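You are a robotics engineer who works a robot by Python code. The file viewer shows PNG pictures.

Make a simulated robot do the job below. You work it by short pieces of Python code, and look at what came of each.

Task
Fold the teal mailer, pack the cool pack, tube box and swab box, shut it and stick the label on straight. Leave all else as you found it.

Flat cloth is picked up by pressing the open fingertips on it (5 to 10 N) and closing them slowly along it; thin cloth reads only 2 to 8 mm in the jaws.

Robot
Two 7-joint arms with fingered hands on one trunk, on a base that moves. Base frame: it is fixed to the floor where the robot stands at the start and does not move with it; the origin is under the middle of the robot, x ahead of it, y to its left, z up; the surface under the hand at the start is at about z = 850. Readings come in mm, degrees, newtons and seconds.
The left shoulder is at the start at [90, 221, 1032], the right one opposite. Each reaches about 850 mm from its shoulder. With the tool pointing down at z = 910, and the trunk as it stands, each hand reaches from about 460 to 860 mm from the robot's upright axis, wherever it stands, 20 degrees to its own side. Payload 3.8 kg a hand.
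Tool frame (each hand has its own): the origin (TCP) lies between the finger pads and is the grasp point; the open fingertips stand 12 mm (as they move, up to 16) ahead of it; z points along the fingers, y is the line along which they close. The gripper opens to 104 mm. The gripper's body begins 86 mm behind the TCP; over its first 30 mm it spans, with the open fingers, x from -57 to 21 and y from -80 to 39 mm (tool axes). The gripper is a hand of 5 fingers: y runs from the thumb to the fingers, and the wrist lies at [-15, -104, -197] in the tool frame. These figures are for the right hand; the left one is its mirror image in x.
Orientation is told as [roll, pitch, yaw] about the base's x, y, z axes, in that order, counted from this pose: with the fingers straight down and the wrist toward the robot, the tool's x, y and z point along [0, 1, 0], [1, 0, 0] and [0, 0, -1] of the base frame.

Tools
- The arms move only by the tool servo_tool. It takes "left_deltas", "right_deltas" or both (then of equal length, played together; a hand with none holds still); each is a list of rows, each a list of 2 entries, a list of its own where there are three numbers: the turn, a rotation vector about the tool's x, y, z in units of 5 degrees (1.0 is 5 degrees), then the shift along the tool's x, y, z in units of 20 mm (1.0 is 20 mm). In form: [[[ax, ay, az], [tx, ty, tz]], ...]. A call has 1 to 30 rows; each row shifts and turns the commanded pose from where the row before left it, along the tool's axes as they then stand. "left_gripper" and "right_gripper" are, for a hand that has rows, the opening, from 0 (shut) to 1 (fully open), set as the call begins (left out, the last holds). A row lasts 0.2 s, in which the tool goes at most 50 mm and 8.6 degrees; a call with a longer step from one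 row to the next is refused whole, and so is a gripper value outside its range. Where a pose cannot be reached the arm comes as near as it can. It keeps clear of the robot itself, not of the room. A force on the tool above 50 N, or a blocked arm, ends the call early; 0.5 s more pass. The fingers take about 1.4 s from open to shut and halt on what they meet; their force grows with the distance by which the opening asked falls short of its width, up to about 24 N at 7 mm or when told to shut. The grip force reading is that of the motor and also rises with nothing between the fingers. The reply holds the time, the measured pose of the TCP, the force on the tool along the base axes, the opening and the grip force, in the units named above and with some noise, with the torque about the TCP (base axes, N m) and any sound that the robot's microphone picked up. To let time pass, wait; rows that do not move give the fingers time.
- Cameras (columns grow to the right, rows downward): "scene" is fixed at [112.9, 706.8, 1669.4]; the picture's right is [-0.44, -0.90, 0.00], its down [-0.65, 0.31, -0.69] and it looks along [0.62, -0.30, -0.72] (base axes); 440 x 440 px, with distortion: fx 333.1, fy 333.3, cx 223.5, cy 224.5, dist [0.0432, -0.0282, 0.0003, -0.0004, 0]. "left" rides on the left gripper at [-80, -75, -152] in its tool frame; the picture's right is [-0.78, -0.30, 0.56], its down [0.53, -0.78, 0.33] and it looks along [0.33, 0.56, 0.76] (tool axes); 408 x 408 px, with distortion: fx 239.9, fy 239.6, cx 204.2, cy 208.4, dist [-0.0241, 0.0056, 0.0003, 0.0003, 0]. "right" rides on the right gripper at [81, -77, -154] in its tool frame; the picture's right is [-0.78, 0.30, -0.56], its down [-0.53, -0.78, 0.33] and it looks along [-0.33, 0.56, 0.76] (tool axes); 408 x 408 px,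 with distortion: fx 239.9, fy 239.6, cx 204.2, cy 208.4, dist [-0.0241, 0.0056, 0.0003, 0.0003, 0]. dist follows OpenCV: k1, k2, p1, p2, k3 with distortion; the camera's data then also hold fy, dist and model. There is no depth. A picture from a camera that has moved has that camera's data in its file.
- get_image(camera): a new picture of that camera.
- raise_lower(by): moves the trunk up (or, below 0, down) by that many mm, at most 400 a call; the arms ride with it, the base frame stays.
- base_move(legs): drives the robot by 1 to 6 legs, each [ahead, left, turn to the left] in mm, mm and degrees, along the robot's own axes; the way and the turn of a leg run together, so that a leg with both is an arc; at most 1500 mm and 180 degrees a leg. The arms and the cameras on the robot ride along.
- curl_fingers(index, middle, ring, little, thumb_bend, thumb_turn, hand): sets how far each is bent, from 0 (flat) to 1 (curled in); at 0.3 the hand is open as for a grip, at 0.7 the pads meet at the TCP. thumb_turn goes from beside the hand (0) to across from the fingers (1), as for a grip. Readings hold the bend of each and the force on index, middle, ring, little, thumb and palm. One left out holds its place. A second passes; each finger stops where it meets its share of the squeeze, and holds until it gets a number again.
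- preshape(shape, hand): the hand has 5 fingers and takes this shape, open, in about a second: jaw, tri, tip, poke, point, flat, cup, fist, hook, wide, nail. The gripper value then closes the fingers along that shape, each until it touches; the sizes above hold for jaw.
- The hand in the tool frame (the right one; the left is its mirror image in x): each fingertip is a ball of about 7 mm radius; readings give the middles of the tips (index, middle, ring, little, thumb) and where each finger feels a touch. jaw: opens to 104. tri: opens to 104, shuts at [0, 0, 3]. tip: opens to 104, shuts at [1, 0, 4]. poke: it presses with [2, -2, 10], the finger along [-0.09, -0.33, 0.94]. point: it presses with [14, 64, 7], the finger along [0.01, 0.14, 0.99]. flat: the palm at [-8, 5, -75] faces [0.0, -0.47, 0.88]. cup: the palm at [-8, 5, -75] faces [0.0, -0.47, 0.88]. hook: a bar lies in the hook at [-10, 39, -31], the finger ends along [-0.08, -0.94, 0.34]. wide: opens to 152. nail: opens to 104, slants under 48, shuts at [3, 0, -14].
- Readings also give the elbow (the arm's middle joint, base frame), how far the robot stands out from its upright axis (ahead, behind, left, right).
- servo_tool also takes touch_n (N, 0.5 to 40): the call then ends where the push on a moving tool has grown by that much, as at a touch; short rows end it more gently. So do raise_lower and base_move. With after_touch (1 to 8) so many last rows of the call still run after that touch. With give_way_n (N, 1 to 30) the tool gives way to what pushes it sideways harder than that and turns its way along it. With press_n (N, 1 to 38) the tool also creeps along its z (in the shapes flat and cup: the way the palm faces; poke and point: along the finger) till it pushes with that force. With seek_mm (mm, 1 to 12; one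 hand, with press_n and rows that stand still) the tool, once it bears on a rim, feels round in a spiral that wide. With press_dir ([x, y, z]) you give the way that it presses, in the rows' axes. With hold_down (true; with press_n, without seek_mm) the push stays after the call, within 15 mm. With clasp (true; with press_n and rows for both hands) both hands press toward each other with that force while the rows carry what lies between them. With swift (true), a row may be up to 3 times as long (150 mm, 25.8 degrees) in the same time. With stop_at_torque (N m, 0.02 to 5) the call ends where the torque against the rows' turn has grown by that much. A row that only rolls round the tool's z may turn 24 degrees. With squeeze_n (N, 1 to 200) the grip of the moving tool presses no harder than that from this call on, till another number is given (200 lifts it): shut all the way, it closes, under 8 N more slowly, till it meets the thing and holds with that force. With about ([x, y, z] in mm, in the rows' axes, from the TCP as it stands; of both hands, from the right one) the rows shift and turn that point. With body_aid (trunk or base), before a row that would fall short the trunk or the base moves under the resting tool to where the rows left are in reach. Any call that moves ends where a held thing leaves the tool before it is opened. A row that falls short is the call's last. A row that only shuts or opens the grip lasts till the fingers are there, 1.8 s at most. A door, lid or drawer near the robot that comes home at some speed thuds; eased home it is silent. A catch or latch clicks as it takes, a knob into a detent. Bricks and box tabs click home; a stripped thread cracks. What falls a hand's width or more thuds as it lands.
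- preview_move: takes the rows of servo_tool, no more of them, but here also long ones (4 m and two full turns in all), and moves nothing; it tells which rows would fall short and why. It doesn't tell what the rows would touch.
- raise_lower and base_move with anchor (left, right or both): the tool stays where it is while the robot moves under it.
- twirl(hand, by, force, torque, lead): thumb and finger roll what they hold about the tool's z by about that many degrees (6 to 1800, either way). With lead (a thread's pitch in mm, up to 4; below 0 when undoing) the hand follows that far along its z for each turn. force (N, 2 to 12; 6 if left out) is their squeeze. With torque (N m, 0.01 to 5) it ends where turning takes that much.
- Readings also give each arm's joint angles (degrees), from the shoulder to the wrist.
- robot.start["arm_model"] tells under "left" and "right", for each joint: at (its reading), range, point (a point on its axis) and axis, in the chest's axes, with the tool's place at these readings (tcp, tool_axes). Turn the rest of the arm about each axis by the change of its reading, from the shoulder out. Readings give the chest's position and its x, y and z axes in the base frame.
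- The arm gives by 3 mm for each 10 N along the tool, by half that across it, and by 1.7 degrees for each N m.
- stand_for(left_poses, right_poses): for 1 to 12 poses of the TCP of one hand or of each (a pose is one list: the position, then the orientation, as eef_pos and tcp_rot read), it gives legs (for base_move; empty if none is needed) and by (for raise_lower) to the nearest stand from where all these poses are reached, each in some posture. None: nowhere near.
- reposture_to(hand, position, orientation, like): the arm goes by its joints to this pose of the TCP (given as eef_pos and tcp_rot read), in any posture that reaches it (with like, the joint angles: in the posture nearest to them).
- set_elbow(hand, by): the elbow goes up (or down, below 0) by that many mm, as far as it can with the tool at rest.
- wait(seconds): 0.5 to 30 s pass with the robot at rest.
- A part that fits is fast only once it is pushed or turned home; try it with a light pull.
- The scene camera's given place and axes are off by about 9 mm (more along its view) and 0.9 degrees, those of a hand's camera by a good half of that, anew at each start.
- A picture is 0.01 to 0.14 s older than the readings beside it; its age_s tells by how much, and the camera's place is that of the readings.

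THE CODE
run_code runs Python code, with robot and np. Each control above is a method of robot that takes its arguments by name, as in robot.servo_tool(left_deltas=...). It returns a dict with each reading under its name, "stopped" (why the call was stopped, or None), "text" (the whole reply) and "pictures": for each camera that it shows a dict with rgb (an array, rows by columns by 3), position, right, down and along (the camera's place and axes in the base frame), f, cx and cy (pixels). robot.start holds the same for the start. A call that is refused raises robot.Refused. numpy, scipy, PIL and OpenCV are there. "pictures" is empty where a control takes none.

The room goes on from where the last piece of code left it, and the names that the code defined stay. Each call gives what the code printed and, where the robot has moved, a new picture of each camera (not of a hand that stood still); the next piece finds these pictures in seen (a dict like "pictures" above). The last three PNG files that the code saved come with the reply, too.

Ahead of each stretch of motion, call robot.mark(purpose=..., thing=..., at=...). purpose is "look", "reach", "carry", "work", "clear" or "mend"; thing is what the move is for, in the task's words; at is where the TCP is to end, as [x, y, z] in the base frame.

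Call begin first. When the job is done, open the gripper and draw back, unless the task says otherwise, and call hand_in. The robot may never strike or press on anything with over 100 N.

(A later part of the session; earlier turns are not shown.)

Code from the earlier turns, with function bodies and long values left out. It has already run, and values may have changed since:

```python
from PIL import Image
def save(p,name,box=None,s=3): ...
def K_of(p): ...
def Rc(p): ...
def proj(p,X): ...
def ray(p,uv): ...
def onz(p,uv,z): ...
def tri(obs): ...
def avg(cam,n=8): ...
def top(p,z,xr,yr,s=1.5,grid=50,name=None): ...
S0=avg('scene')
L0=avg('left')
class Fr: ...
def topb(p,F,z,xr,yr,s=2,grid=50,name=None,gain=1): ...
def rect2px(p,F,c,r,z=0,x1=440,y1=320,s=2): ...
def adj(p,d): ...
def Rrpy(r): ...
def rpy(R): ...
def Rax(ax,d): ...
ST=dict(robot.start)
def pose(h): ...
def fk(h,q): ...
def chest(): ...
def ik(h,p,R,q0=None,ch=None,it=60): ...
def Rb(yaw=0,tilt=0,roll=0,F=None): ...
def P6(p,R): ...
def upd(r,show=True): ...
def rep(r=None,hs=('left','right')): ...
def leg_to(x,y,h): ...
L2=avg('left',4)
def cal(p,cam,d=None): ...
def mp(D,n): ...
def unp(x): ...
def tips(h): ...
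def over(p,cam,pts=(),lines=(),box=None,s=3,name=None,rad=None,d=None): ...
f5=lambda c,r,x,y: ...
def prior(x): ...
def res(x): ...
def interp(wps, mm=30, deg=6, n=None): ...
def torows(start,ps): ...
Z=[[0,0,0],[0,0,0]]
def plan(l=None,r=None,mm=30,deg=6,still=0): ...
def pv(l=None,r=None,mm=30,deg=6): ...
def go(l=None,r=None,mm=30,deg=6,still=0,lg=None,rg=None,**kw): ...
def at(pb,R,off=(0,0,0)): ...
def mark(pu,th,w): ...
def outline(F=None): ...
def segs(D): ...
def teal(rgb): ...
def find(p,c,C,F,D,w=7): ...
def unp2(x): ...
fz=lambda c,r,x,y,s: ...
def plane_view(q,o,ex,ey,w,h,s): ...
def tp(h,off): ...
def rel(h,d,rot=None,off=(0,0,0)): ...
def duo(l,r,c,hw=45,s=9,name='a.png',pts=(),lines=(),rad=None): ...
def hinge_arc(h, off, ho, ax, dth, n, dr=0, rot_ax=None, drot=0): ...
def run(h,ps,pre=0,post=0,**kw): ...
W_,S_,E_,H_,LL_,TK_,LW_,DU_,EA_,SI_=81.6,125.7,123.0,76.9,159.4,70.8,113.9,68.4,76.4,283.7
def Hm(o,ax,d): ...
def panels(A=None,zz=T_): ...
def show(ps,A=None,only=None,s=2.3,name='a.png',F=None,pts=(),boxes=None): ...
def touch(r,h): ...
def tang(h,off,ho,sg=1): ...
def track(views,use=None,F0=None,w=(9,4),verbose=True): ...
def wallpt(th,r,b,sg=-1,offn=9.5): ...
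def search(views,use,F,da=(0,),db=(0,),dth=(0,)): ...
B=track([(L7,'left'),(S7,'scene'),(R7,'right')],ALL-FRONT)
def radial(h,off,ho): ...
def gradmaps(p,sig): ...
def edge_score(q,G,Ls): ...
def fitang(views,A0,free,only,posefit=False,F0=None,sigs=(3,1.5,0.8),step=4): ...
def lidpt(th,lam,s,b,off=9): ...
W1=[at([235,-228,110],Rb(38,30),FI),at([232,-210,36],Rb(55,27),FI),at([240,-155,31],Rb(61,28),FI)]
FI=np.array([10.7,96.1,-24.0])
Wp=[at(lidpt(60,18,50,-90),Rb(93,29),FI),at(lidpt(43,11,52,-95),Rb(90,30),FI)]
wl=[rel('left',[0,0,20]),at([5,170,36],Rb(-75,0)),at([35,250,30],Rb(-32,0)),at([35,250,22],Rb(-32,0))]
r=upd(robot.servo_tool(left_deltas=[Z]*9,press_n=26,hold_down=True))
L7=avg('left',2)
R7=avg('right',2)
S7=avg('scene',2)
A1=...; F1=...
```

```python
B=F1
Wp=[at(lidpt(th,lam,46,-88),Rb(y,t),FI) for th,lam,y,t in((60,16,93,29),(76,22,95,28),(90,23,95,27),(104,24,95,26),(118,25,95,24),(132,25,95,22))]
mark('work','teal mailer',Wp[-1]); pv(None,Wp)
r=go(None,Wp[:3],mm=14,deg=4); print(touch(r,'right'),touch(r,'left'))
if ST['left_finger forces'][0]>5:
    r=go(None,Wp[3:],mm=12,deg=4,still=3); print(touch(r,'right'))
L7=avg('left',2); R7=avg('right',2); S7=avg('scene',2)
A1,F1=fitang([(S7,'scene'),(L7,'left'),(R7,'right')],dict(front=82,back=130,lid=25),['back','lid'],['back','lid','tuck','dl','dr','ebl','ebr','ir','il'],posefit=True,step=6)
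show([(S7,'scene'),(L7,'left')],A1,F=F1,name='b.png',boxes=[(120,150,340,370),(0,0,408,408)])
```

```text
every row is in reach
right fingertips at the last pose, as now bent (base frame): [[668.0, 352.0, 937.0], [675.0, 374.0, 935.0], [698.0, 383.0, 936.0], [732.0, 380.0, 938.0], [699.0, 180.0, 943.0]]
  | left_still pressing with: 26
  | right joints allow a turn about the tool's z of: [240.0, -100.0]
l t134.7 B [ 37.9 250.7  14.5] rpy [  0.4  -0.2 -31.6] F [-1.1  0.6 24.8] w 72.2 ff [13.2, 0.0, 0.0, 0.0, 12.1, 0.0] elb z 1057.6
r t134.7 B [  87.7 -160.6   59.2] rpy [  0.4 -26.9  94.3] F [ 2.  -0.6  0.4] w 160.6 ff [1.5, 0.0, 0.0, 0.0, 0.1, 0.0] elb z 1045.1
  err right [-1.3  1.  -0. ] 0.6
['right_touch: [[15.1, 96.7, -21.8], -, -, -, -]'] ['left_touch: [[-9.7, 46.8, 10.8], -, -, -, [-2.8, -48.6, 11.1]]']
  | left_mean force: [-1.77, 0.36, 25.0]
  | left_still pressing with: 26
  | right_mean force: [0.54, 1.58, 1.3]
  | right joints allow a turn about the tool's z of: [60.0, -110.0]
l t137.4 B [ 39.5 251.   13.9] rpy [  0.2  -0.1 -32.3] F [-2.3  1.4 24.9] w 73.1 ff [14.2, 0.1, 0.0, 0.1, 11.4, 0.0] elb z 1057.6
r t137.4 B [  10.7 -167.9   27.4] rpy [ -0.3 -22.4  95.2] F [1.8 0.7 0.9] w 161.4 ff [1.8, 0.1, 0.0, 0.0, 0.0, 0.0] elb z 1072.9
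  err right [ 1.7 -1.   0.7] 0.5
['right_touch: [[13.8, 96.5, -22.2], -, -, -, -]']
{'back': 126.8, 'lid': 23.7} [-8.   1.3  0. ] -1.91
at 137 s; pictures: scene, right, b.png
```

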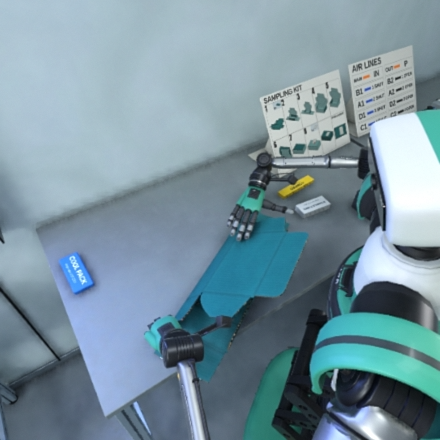

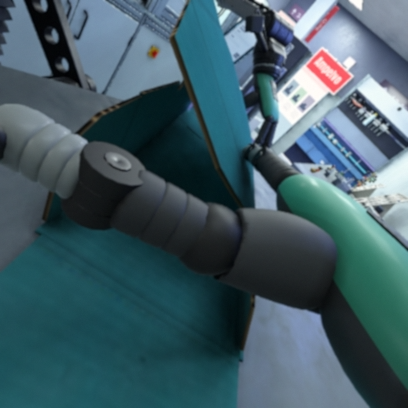

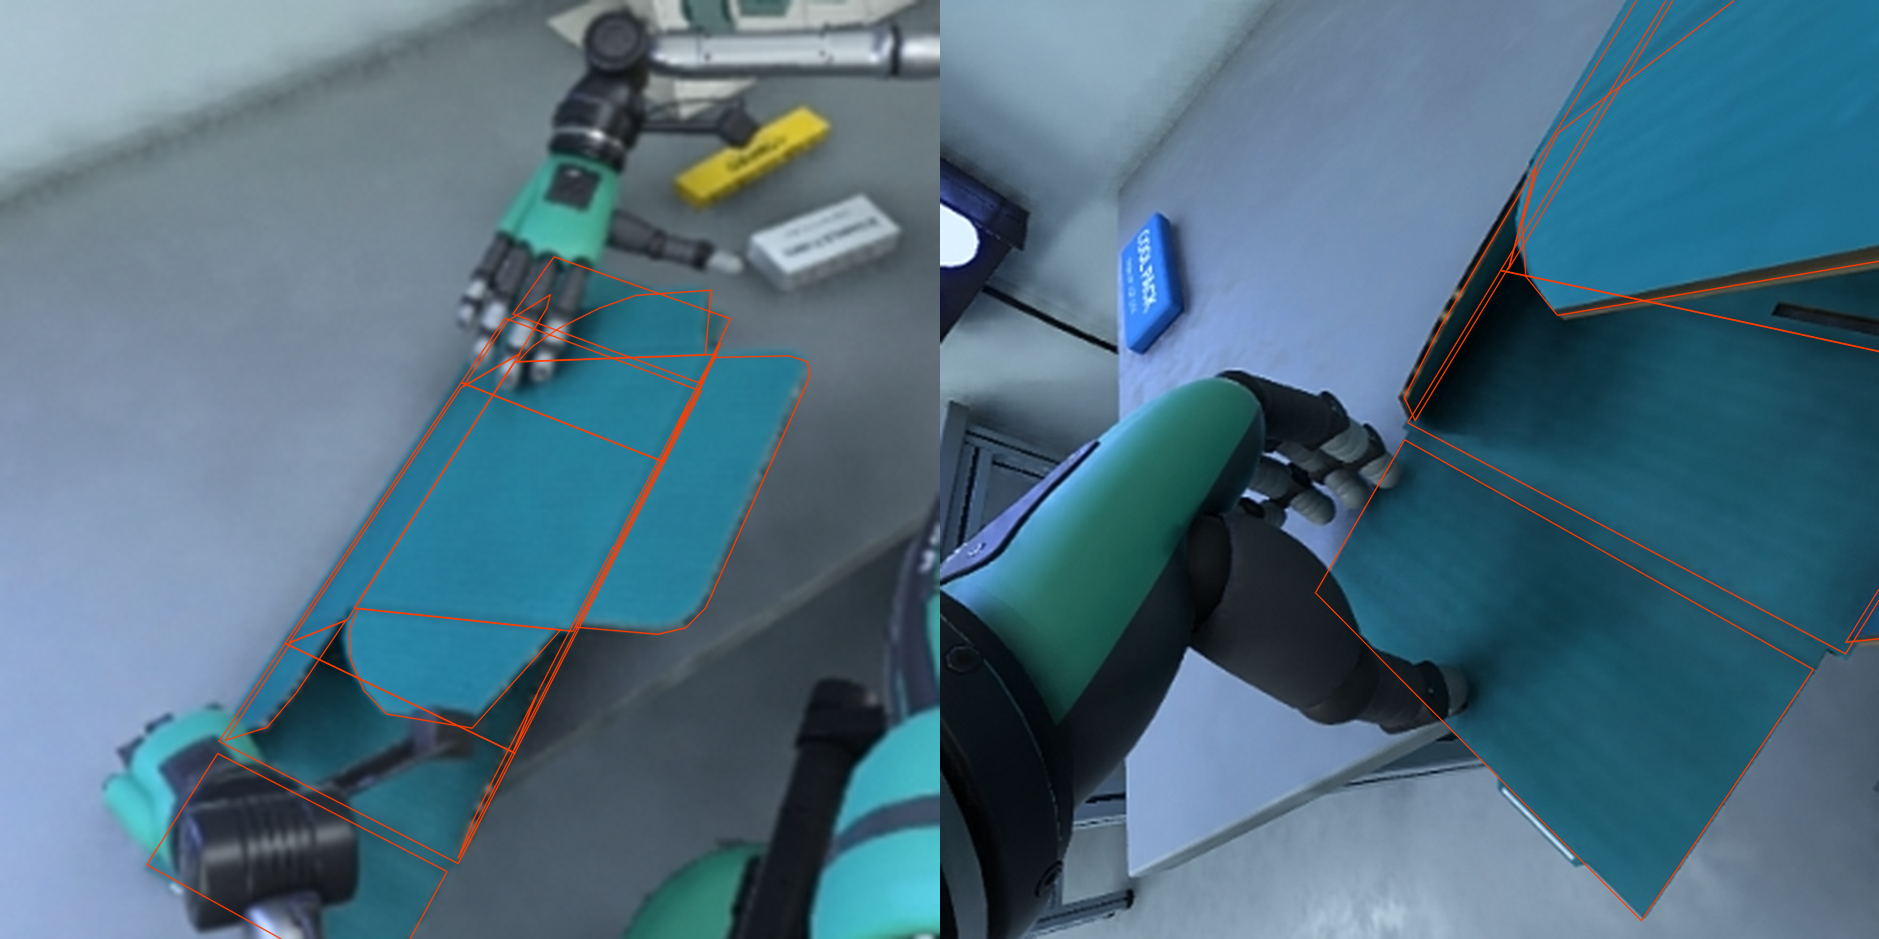

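```python
B=F1
Wp=[at(lidpt(th,lam,46,-88),Rb(y,t),FI) for th,lam,y,t in((112,20,96,24),(95,15,96,26),(78,10,96,27))]
mark('clear','teal mailer',Wp[-1])
r=go(None,Wp,mm=20,deg=4,still=2); print(touch(r,'right'))
L7=avg('left',2); R7=avg('right',2); S7=avg('scene',2)
A1,F1=fitang([(S7,'scene'),(L7,'left'),(R7,'right')],dict(front=82,back=84,lid=12),['back','lid','front'],['front','efl','efr','back','lid','tuck','dl','dr','ebl','ebr','ir','il'],posefit=True,step=5)
show([(S7,'scene'),(L7,'left')],A1,F=F1,name='b.png',boxes=[(110,130,340,360),(0,0,408,408)])
show([(R7,'right')],A1,F=F1,name='a.png')
```

```text
| left_mean force: [-1.41, -0.33, 24.56]
  | left_still pressing with: 26
  | right_mean force: [0.38, 0.02, 0.02]
  | right joints allow a turn about the tool's z of: [240.0, -90.0]
l t139.3 B [ 39.  251.3  13.6] rpy [  0.2   0.2 -30.1] F [-1.2  0.1 25.3] w 72.3 ff [12.7, 0.3, 0.0, 0.1, 11.8, 0.0] elb z 1057.6
r t139.3 B [ 126.9 -161.4   56.8] rpy [  0.  -26.4  96.1] F [ 0.7  0.1 -1.2] w 159.8 ff [0.0, 0.0, 0.0, 0.1, 0.0, 0.0] elb z 1046.4
  err right [ 0.3 -0.2 -0.6] 0.6
[]
{'back': 85.7, 'lid': 17.0, 'front': 79.0} [ 7.  -0.1  0. ] -0.69
at 139 s; pictures: scene, right, b.png, a.png
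```

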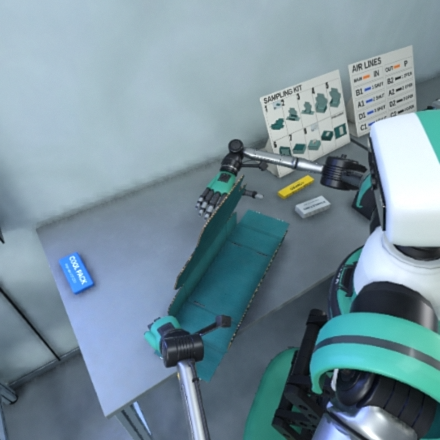

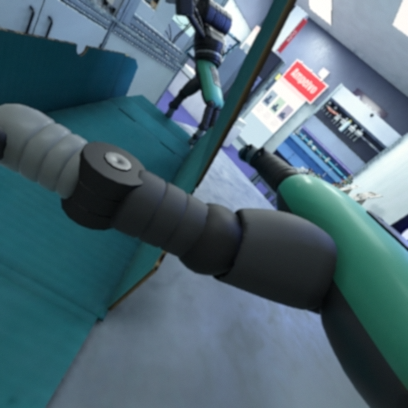

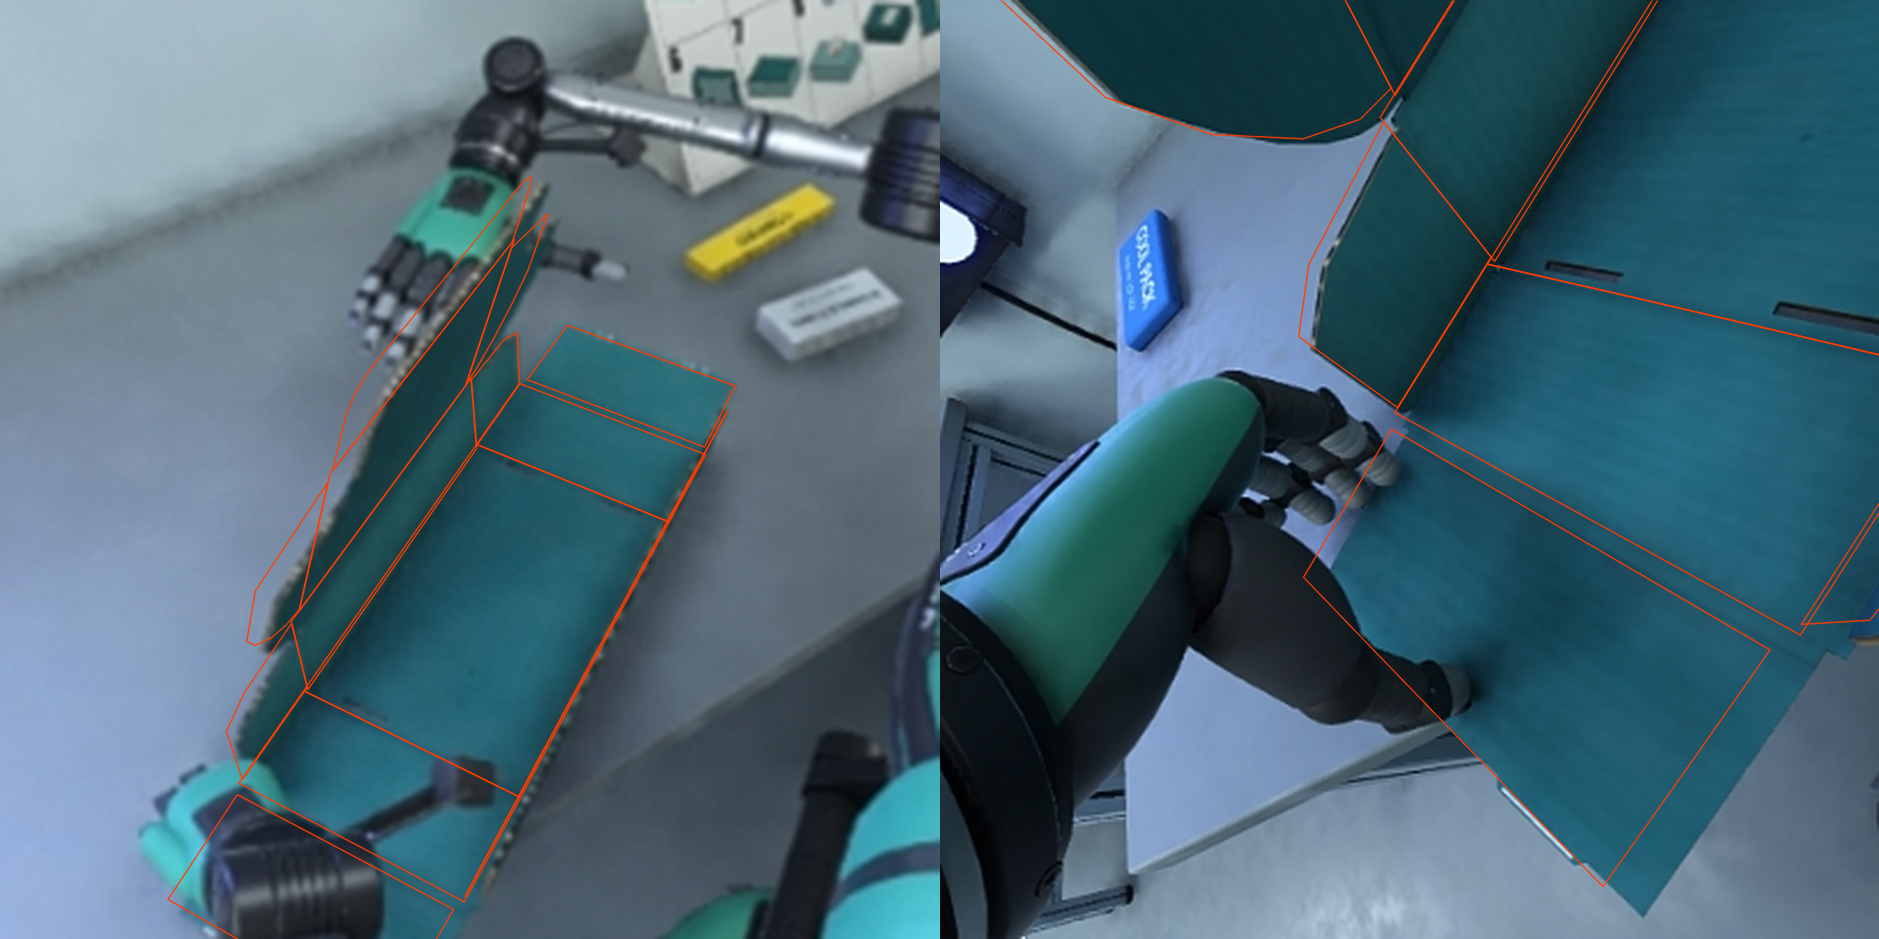

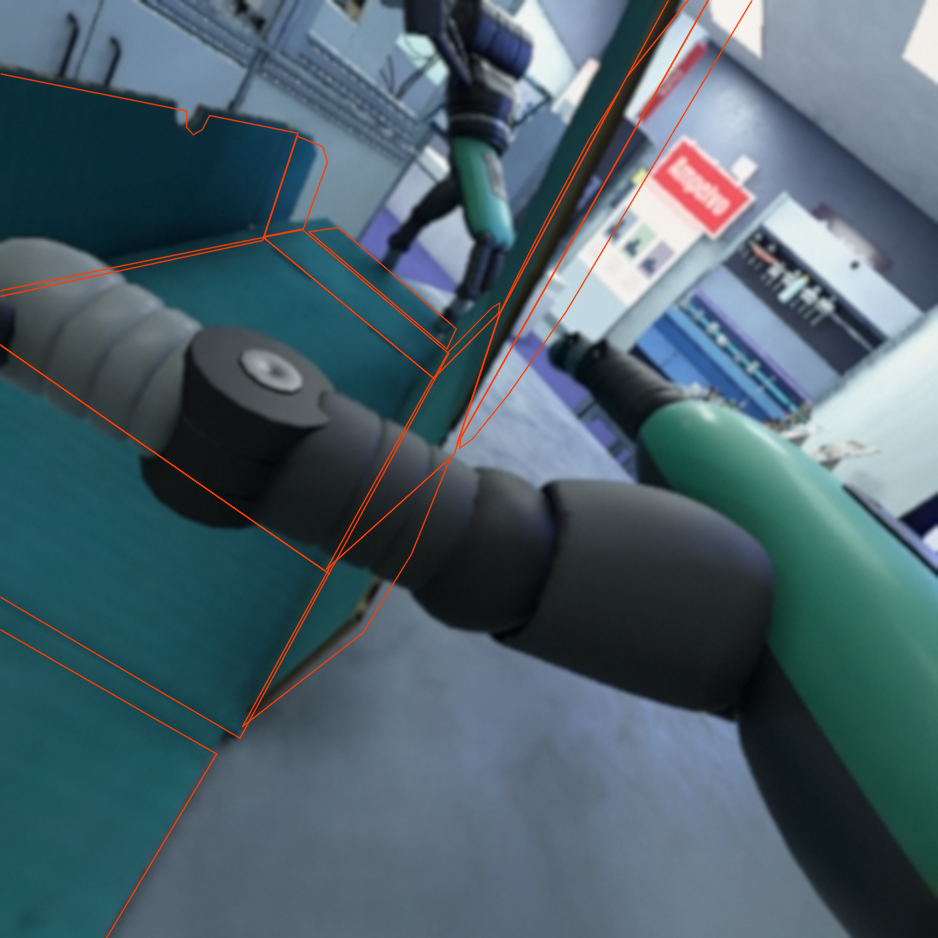

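```python
V=[(S7,'scene'),(L7,'left'),(R7,'right')]
_,F1=fitang(V,dict(),[],['ir','il','ol','or'],posefit=True,sigs=(1.5,0.8),step=3)
A1,_=fitang(V,dict(front=82,back=86,lid=16),['back','lid'],['back','lid','tuck','dl','dr','ebl','ebr'],F0=F1,step=5)
A1,_=fitang(V,A1,['front'],['front','efl','efr'],F0=F1,step=5)
show([(S7,'scene'),(L7,'left')],A1,F=F1,name='b.png',boxes=[(110,130,340,360),(0,0,408,408)])
show([(R7,'right')],A1,F=F1,name='a.png')
```

```text
{} [ 2.1 -1.   0. ] 0.49
{'back': 89.3, 'lid': 15.7} [0. 0. 0.] 0.0
{'front': 84.5} [0. 0. 0.] 0.0
at 139 s; pictures: b.png, a.png
```

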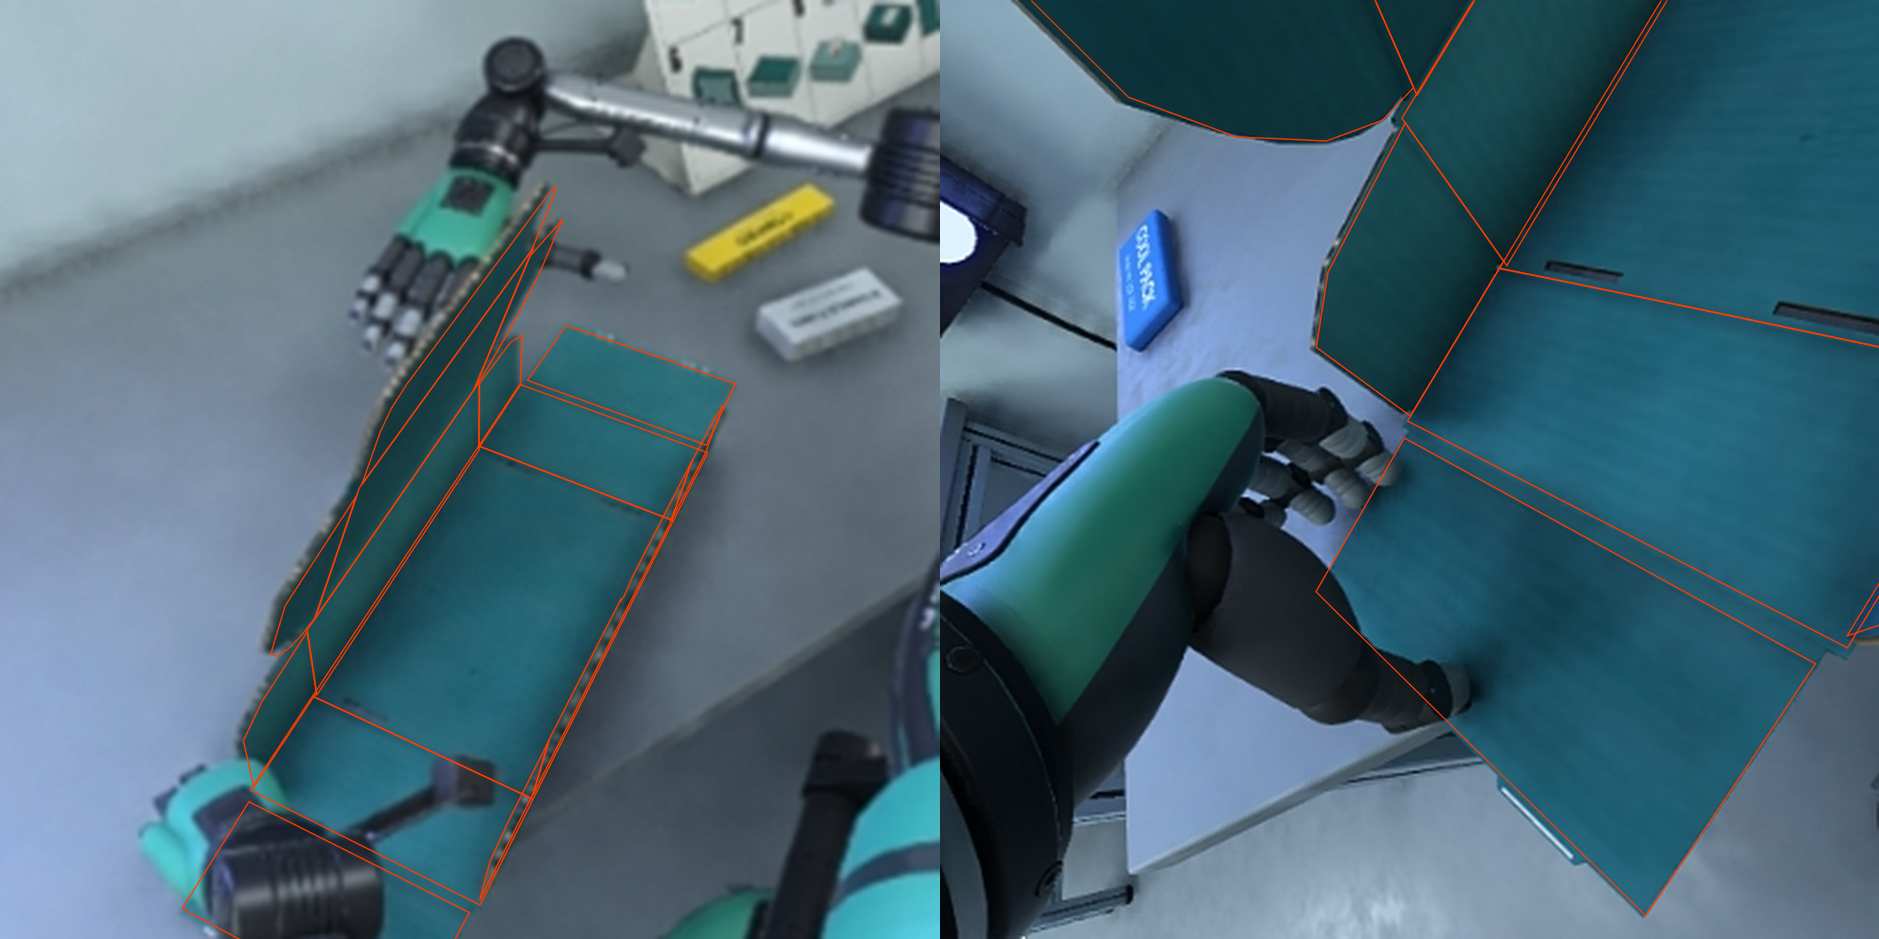

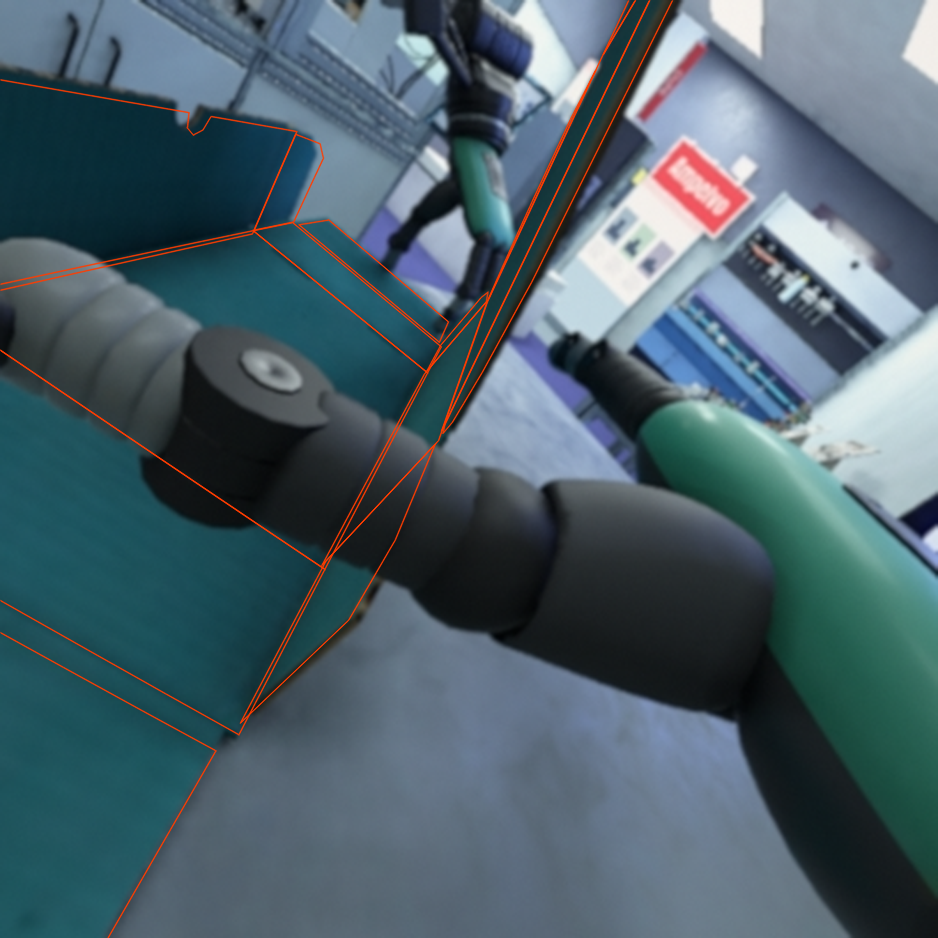

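```python
B=F1
def earpt(psi,t,s,r=56,z=52,off=8,lean=0):
    # t: +1 back, -1 front; s: +1 left, -1 right
    ps=np.radians(psi); d=np.array([-t*np.sin(ps),s*np.cos(ps)]); n=np.array([t*np.cos(ps),s*np.sin(ps)])
    return np.r_[np.array([t*(W_+z*np.sin(np.radians(lean))),s*E_])+r*d+off*n,z]
Re=Rb(92,21)
Wp=[at([108,-165,80],Rb(94,23),FI),at([104,-181,54],Re,FI)]
mark('reach','teal mailer',Wp[-1])
r=upd(robot.curl_fingers(middle=0.95,ring=0.95,little=0.95,hand='right'),False); print(ST['right_fingertips'])
FI=np.array(ST['right_fingertips'][0])
Wp=[at([108,-165,80],Rb(94,23),FI),at([104,-181,54],Re,FI)]
We=[at(earpt(ps,1,-1),Re,FI) for ps in np.linspace(0,123,10)]
pv(None,Wp+We)
r=go(None,Wp,mm=25)
mark('work','teal mailer',We[-1])
r=go(None,We,mm=12,still=3); print(touch(r,'right'))
L6=avg('left',1); R6=avg('right',1); S6=avg('scene',2)
Wb=[at(earpt(95,1,-1),Re,FI),at([20,-175,54],Re,FI),at([-40,-218,56],Re,FI)]
mark('reach','teal mailer',Wb[-1])
r=go(None,Wb,mm=25)
L7=avg('left',2); R7=avg('right',2); S7=avg('scene',2); V=[(S7,'scene'),(L7,'left'),(R7,'right')]
_,F1=fitang(V,dict(),[],['ir','il','ol'],posefit=True,sigs=(1.5,0.8),step=3)
A1,_=fitang(V,dict(A1,ebr=85),['back','lid','ebr'],['back','lid','tuck','dl','dr','ebl','ebr'],F0=F1,step=5)
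show([(S7,'scene'),(R7,'right')],A1,F=F1,name='b.png',boxes=[(150,150,320,320),(0,0,408,408)])
show([(S6,'scene'),(R6,'right')],dict(A1,ebr=123),F=F1,name='a.png',boxes=[(150,150,320,320),(0,0,408,408)])
```

```text
[[12.0, 96.6, -25.3], [-10.8, 25.7, 9.2], [-28.6, 19.5, 2.4], [-52.6, 16.3, -11.9], [107.5, -36.1, -85.0]]
every row is in reach
right fingertips at the last pose, as now bent (base frame): [[696.0, 362.0, 904.0], [748.0, 335.0, 847.0], [767.0, 340.0, 851.0], [790.0, 349.0, 863.0], [716.0, 188.0, 912.0]]
  | left_still pressing with: 26
  | right joints allow a turn about the tool's z of: [80.0, -70.0]
l t142.8 B [ 39.  251.7  13.5] rpy [  0.2  -0.2 -30.2] F [-0.6 -0.6 23.4] w 71.3 ff [12.5, 0.0, 0.1, 0.0, 11.9, 0.1] elb z 1057.6
r t142.8 B [ 119.1 -260.4   -3.7] rpy [ -0.4 -21.2  92.2] F [-0.3 -1.3  0.5] w 159.8 ff [0.0, 0.1, 0.1, 0.0, 0.1, 0.0] elb z 1047.4
  err right [0.3 1.2 0.5] 0.4
  | left_mean force: [-3.1, -0.66, 25.94]
  | left_still pressing with: 26
  | right_mean force: [0.43, -0.96, 0.37]
  | right joints allow a turn about the tool's z of: [60.0, -110.0]
l t146.0 B [ 38.9 251.9  13.7] rpy [  0.1  -0.4 -30.3] F [-2.8  1.5 26.2] w 71.8 ff [15.1, 0.2, 0.0, 0.0, 10.3, 0.0] elb z 1059.9
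r t146.0 B [  41.8 -179.1   -3.4] rpy [ -0.1 -21.1  92.2] F [-0.2  0.2 -0.5] w 158.4 ff [0.8, 0.1, 0.1, 0.0, 0.0, 0.0] elb z 1058.1
  err right [-3.3  0.8  2.8] 0.2
['right_touch: [[8.2, 104.0, -24.3], -, -, -, -]']
  | left_still pressing with: 26
  | right joints allow a turn about the tool's z of: [20.0, -90.0]
l t147.9 B [ 39.3 251.8  13.9] rpy [  0.1  -0.1 -30.3] F [-1.   0.4 25.7] w 74.6 ff [14.4, 0.0, 0.1, 0.1, 12.2, 0.1] elb z 1059.8
r t147.9 B [ -22.8 -298.6   -1.9] rpy [  0.2 -20.8  91.6] F [ 0.5 -0.2 -0.3] w 158.5 ff [0.0, 0.0, 0.0, 0.0, 0.0, 0.1] elb z 1138.8
  err right [2.4 0.  0.3] 0.4
{} [-2.9  1.4  0. ] -0.61
{'back': 86.0, 'lid': 14.7, 'ebr': 88.7} [0. 0. 0.] 0.0
at 148 s; pictures: scene, right, b.png, a.png
```

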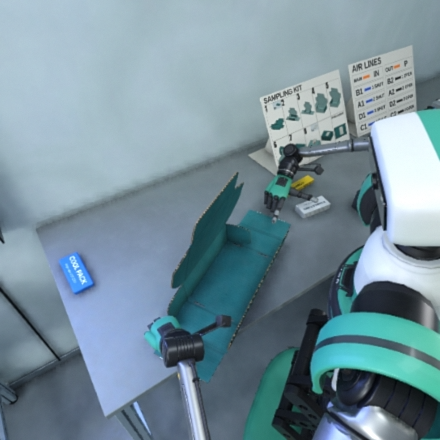

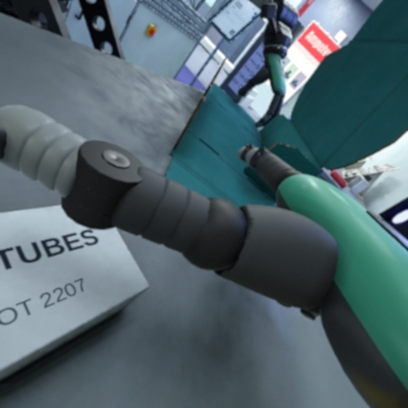

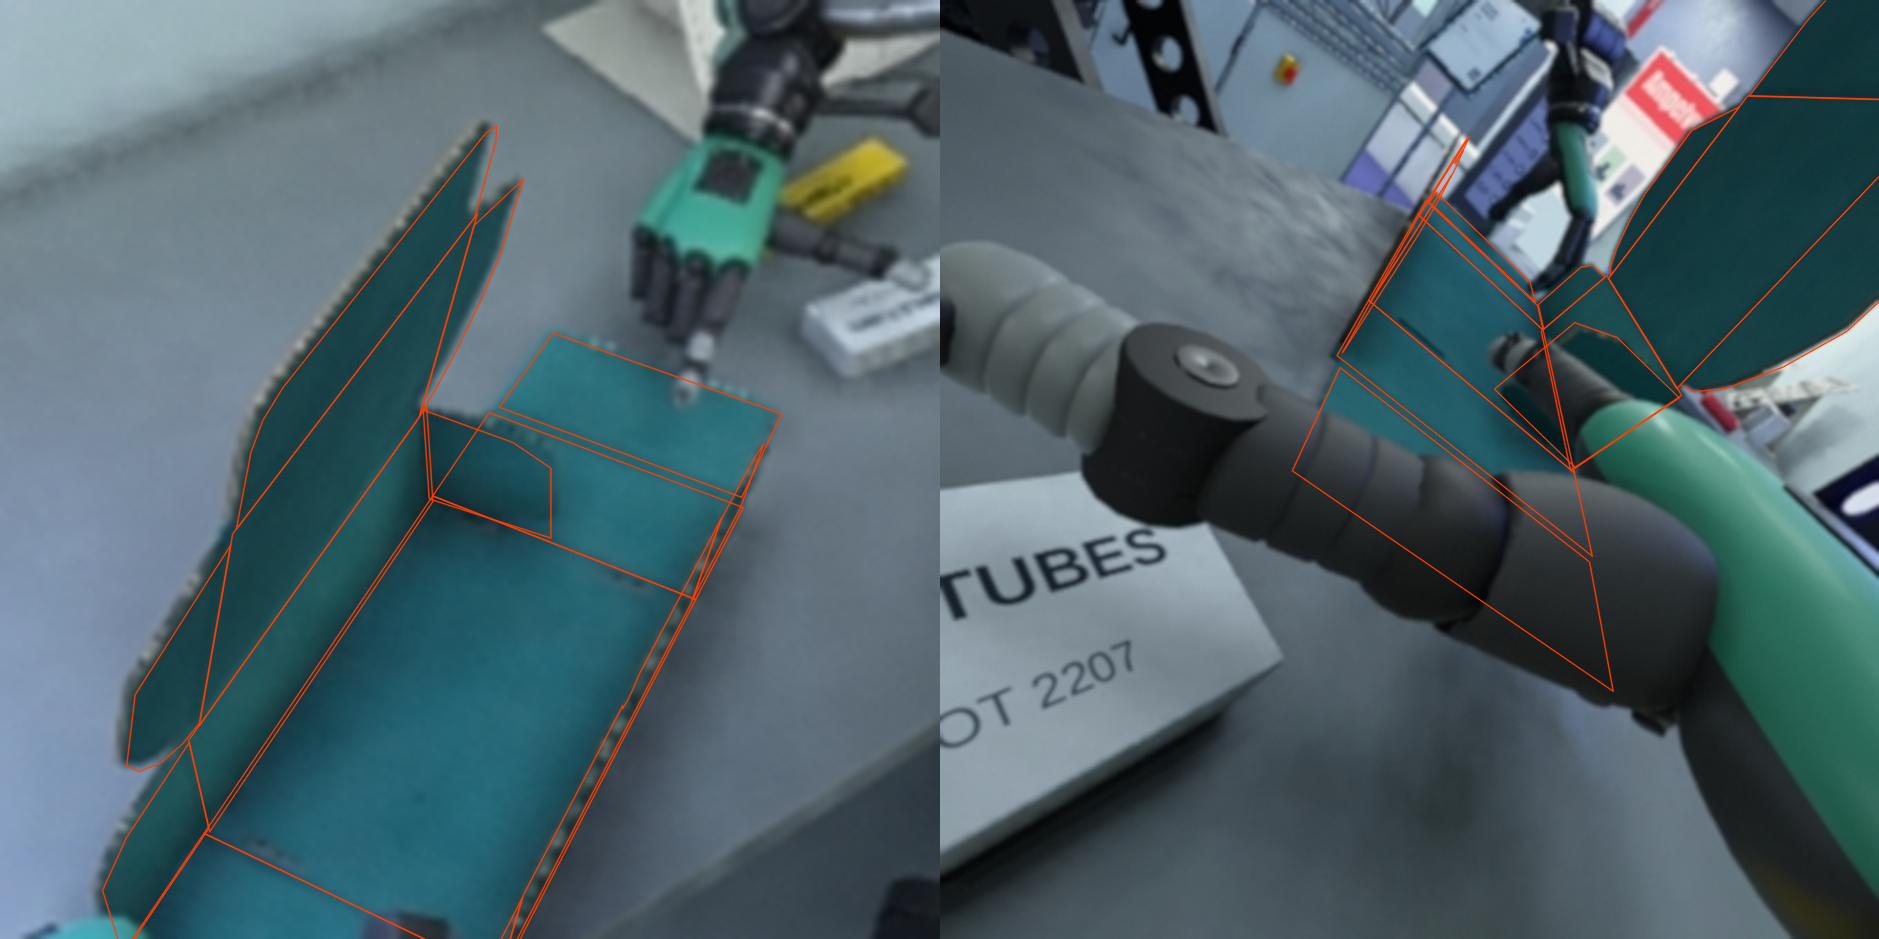

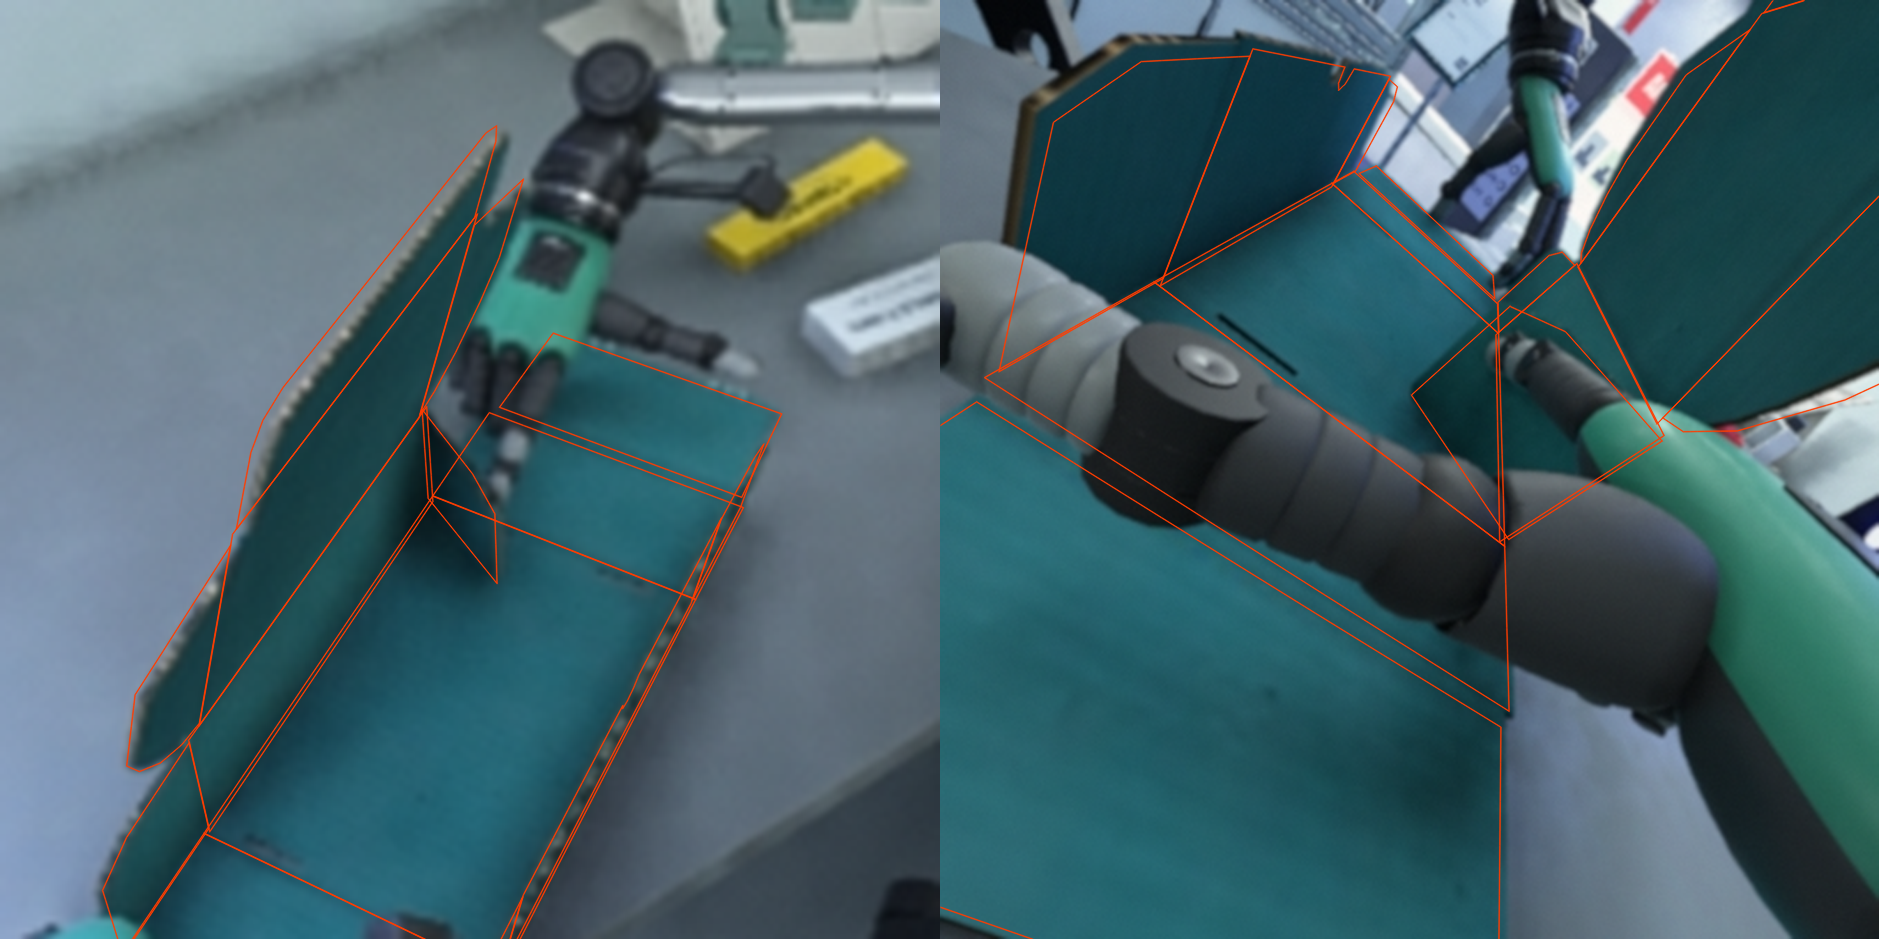

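```python
B=F1; print(ST['right_fingertips'])
Re=Rb(90,20)
Wp=[at([-92,-217,56],Re,FI),at([-106,-205,55],Re,FI),at([-104,-181,54],Re,FI)]
We=[at(earpt(ps,-1,-1,lean=7*(1-min(ps,60)/120)),Re,FI) for ps in np.linspace(8,125,9)]
pv(None,Wp+We)
mark('work','teal mailer',We[-1])
r=go(None,Wp+We,mm=15,still=3); print(touch(r,'right'))
R6=avg('right',1); S6=avg('scene',2)
Wb=[at(earpt(95,-1,-1,lean=4),Re,FI),at([-25,-215,70],Re,FI)]
mark('clear','teal mailer',Wb[-1])
r=go(None,Wb,mm=25)
L7=avg('left',2); R7=avg('right',2); S7=avg('scene',2); V=[(S7,'scene'),(L7,'left'),(R7,'right')]
_,F1=fitang(V,dict(),[],['ir','il','ol'],posefit=True,sigs=(1.5,0.8),step=3)
A1,_=fitang(V,dict(A1,ebr=83),['back','lid','ebr'],['back','lid','tuck','dl','dr','ebl','ebr'],F0=F1,step=5)
A1,_=fitang(V,dict(A1,efr=83,front=82),['front','efr'],['front','efl','efr'],F0=F1,step=5)
show([(S7,'scene'),(R7,'right')],A1,F=F1,name='b.png',boxes=[(150,150,320,320),(100,0,408,308)])
```

```text
[[11.9, 95.6, -24.2], [-9.0, -12.6, -49.7], [-24.7, -13.8, -54.7], [-42.2, -16.4, -59.4], [107.6, -36.0, -84.5]]
every row is in reach
right fingertips at the last pose, as now bent (base frame): [[642.0, 321.0, 901.0], [725.0, 246.0, 886.0], [740.0, 253.0, 890.0], [755.0, 261.0, 894.0], [653.0, 148.0, 912.0]]
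  | left_mean force: [-5.37, 17.14, 25.15]
  | left_still pressing with: 26
  | right_mean force: [9.68, -22.24, 4.25]
  | right joints allow a turn about the tool's z of: [100.0, -120.0]
l t152.4 B [ 44.3 259.8  14.8] rpy [  1.6  -0.2 -28.3] F [ 5.8 17.4 25.8] w 71.8 ff [29.2, 2.6, 0.0, 0.1, 9.1, 0.1] elb z 1062.9
r t152.4 B [ -22.3 -185.1   -3.5] rpy [ -0.7 -22.3  91.5] F [ -8.1 -23.1   4.3] w 154.1 ff [12.7, 11.3, 0.1, 0.1, 0.0, 0.0] elb z 1130.8
  err right [ 0.  -5.5  1.3] 2.7
['right_touch: [[16.8, 99.1, -24.7], [-10.5, 28.8, -27.4], -, -, -]']
  | left_still pressing with: 26
  | right joints allow a turn about the tool's z of: [110.0, -100.0]
l t154.1 B [ 38.6 249.3  13.7] rpy [  0.3  -0.1 -29.1] F [-0.1 -2.6 26.6] w 72.2 ff [4.3, 9.6, 0.0, 0.0, 12.6, 0.0] elb z 1060.3
r t154.1 B [ -15.4 -292.8   15.5] rpy [  0.5 -17.9  88.8] F [-0.2  0.5  0.4] w 158.5 ff [0.1, 0.0, 0.0, 0.0, 0.0, 0.1] elb z 1172.3
  err right [-2.4  4.4  2.3] 2.4
{} [23.  -2.5  0. ] 4.84
{'back': 85.5, 'lid': 14.9, 'ebr': 85.8} [0. 0. 0.] 0.0
{'front': 82.2, 'efr': 119.2} [0. 0. 0.] 0.0
at 154 s; pictures: scene, right, b.png
```

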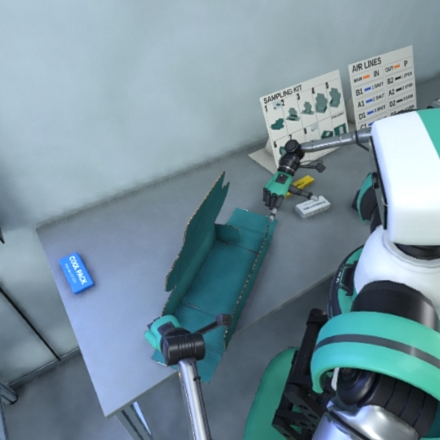

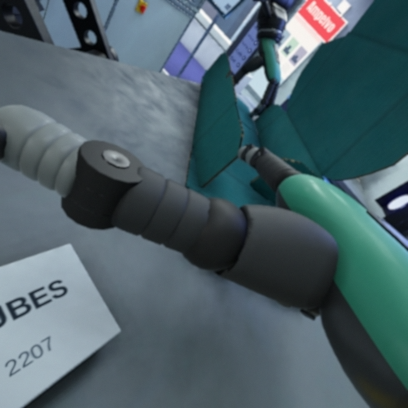

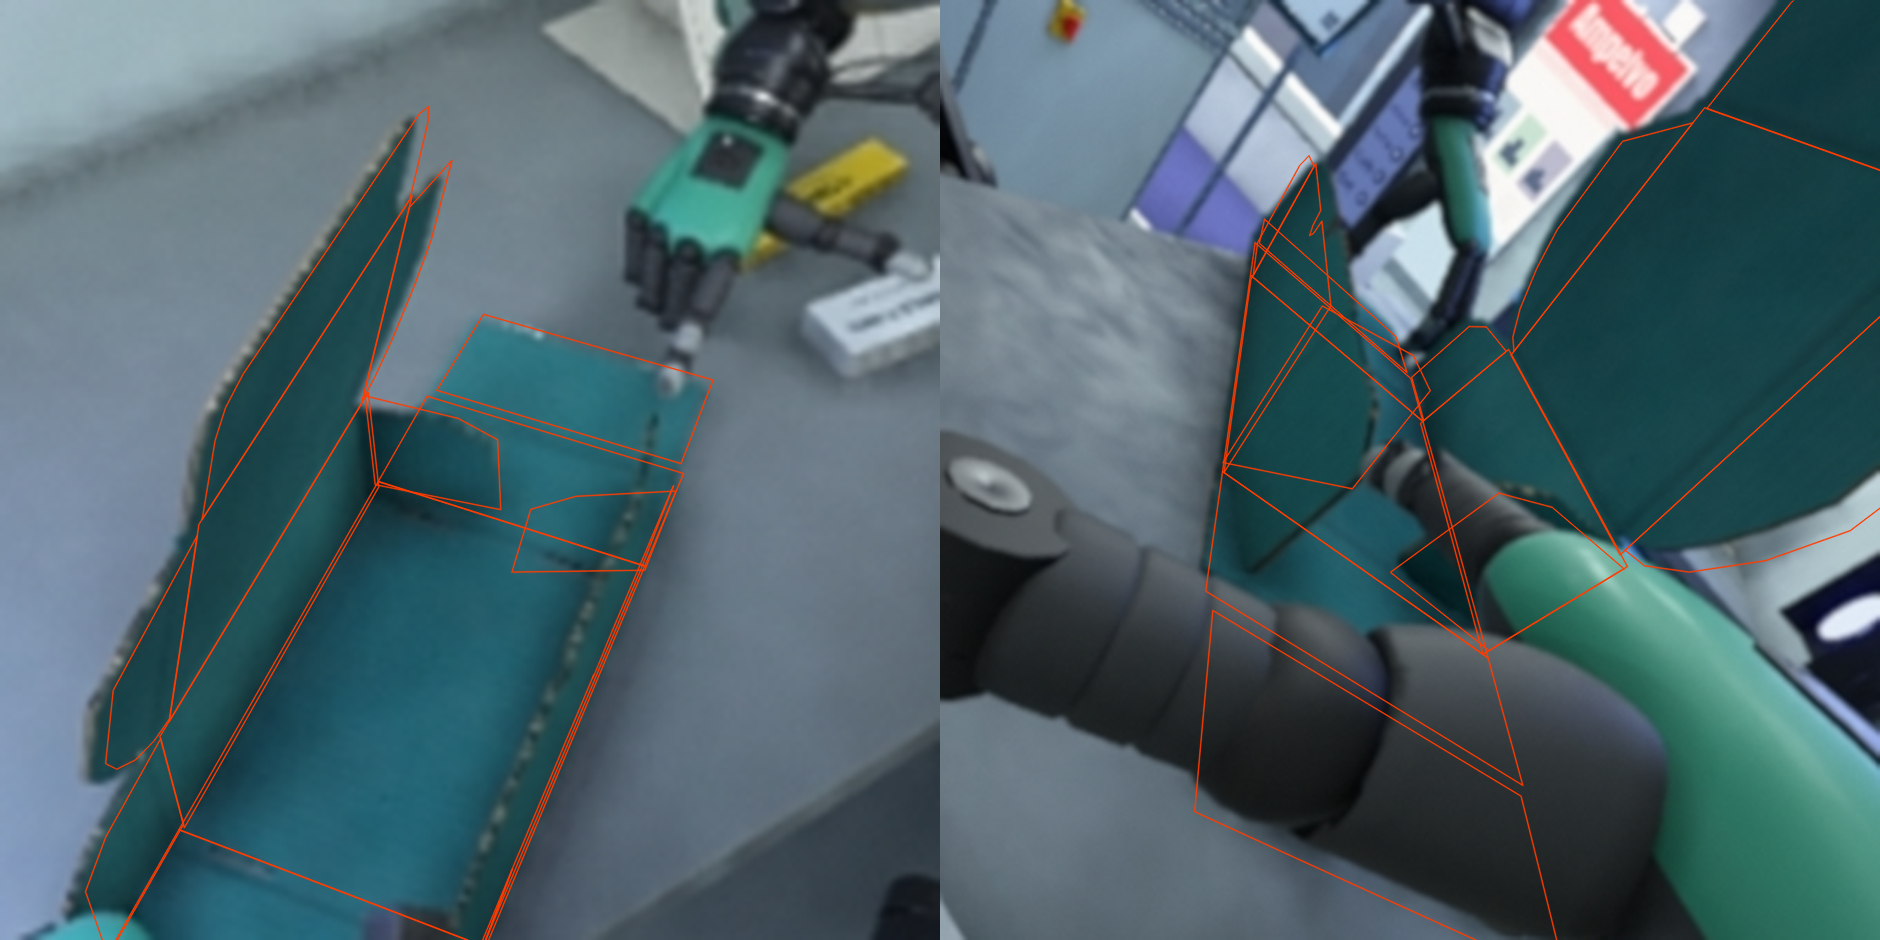

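```python
L7=avg('left',3); R7=avg('right',3); S7=avg('scene',4); V=[(S7,'scene'),(L7,'left'),(R7,'right')]
best=None
for da,db,dt in((20,0,5),(25,8,3),(15,8,4),(25,5,6)):
    _,F2=fitang(V,dict(),[],['ir','il','ol'],posefit=True,F0=Fr(*B.w([da,db,0])[:2],B.th+dt,850),step=3); print('   ',np.round(B.l(F2.o),1),F2.th-B.th)
a=over(S6,'scene',box=(190,160,320,290),s=7); b=over(R6,'right',s=910/408); Image.fromarray(np.hstack([a[:908],b[:908]])).save('a.png')
show([(S7,'scene'),(L7,'left')],dict(A1,front=105,efr=5),F=F2,name='b.png',boxes=[(120,150,350,380),(0,0,408,408)])
```

```text
{} [3.2 6.1 0. ] -0.14
    [22.7  6.3  0. ] 4.862161417032304
{} [-2.4 -1.6  0. ] 1.86
    [22.7  6.3  0. ] 4.8621641857856375
{} [ 7.5 -2.2  0. ] 0.86
    [22.7  6.3  0. ] 4.858644452299146
{} [-2.2  1.6  0. ] -1.14
    [22.7  6.3  0. ] 4.86427887568734
at 154 s; pictures: a.png, b.png
```

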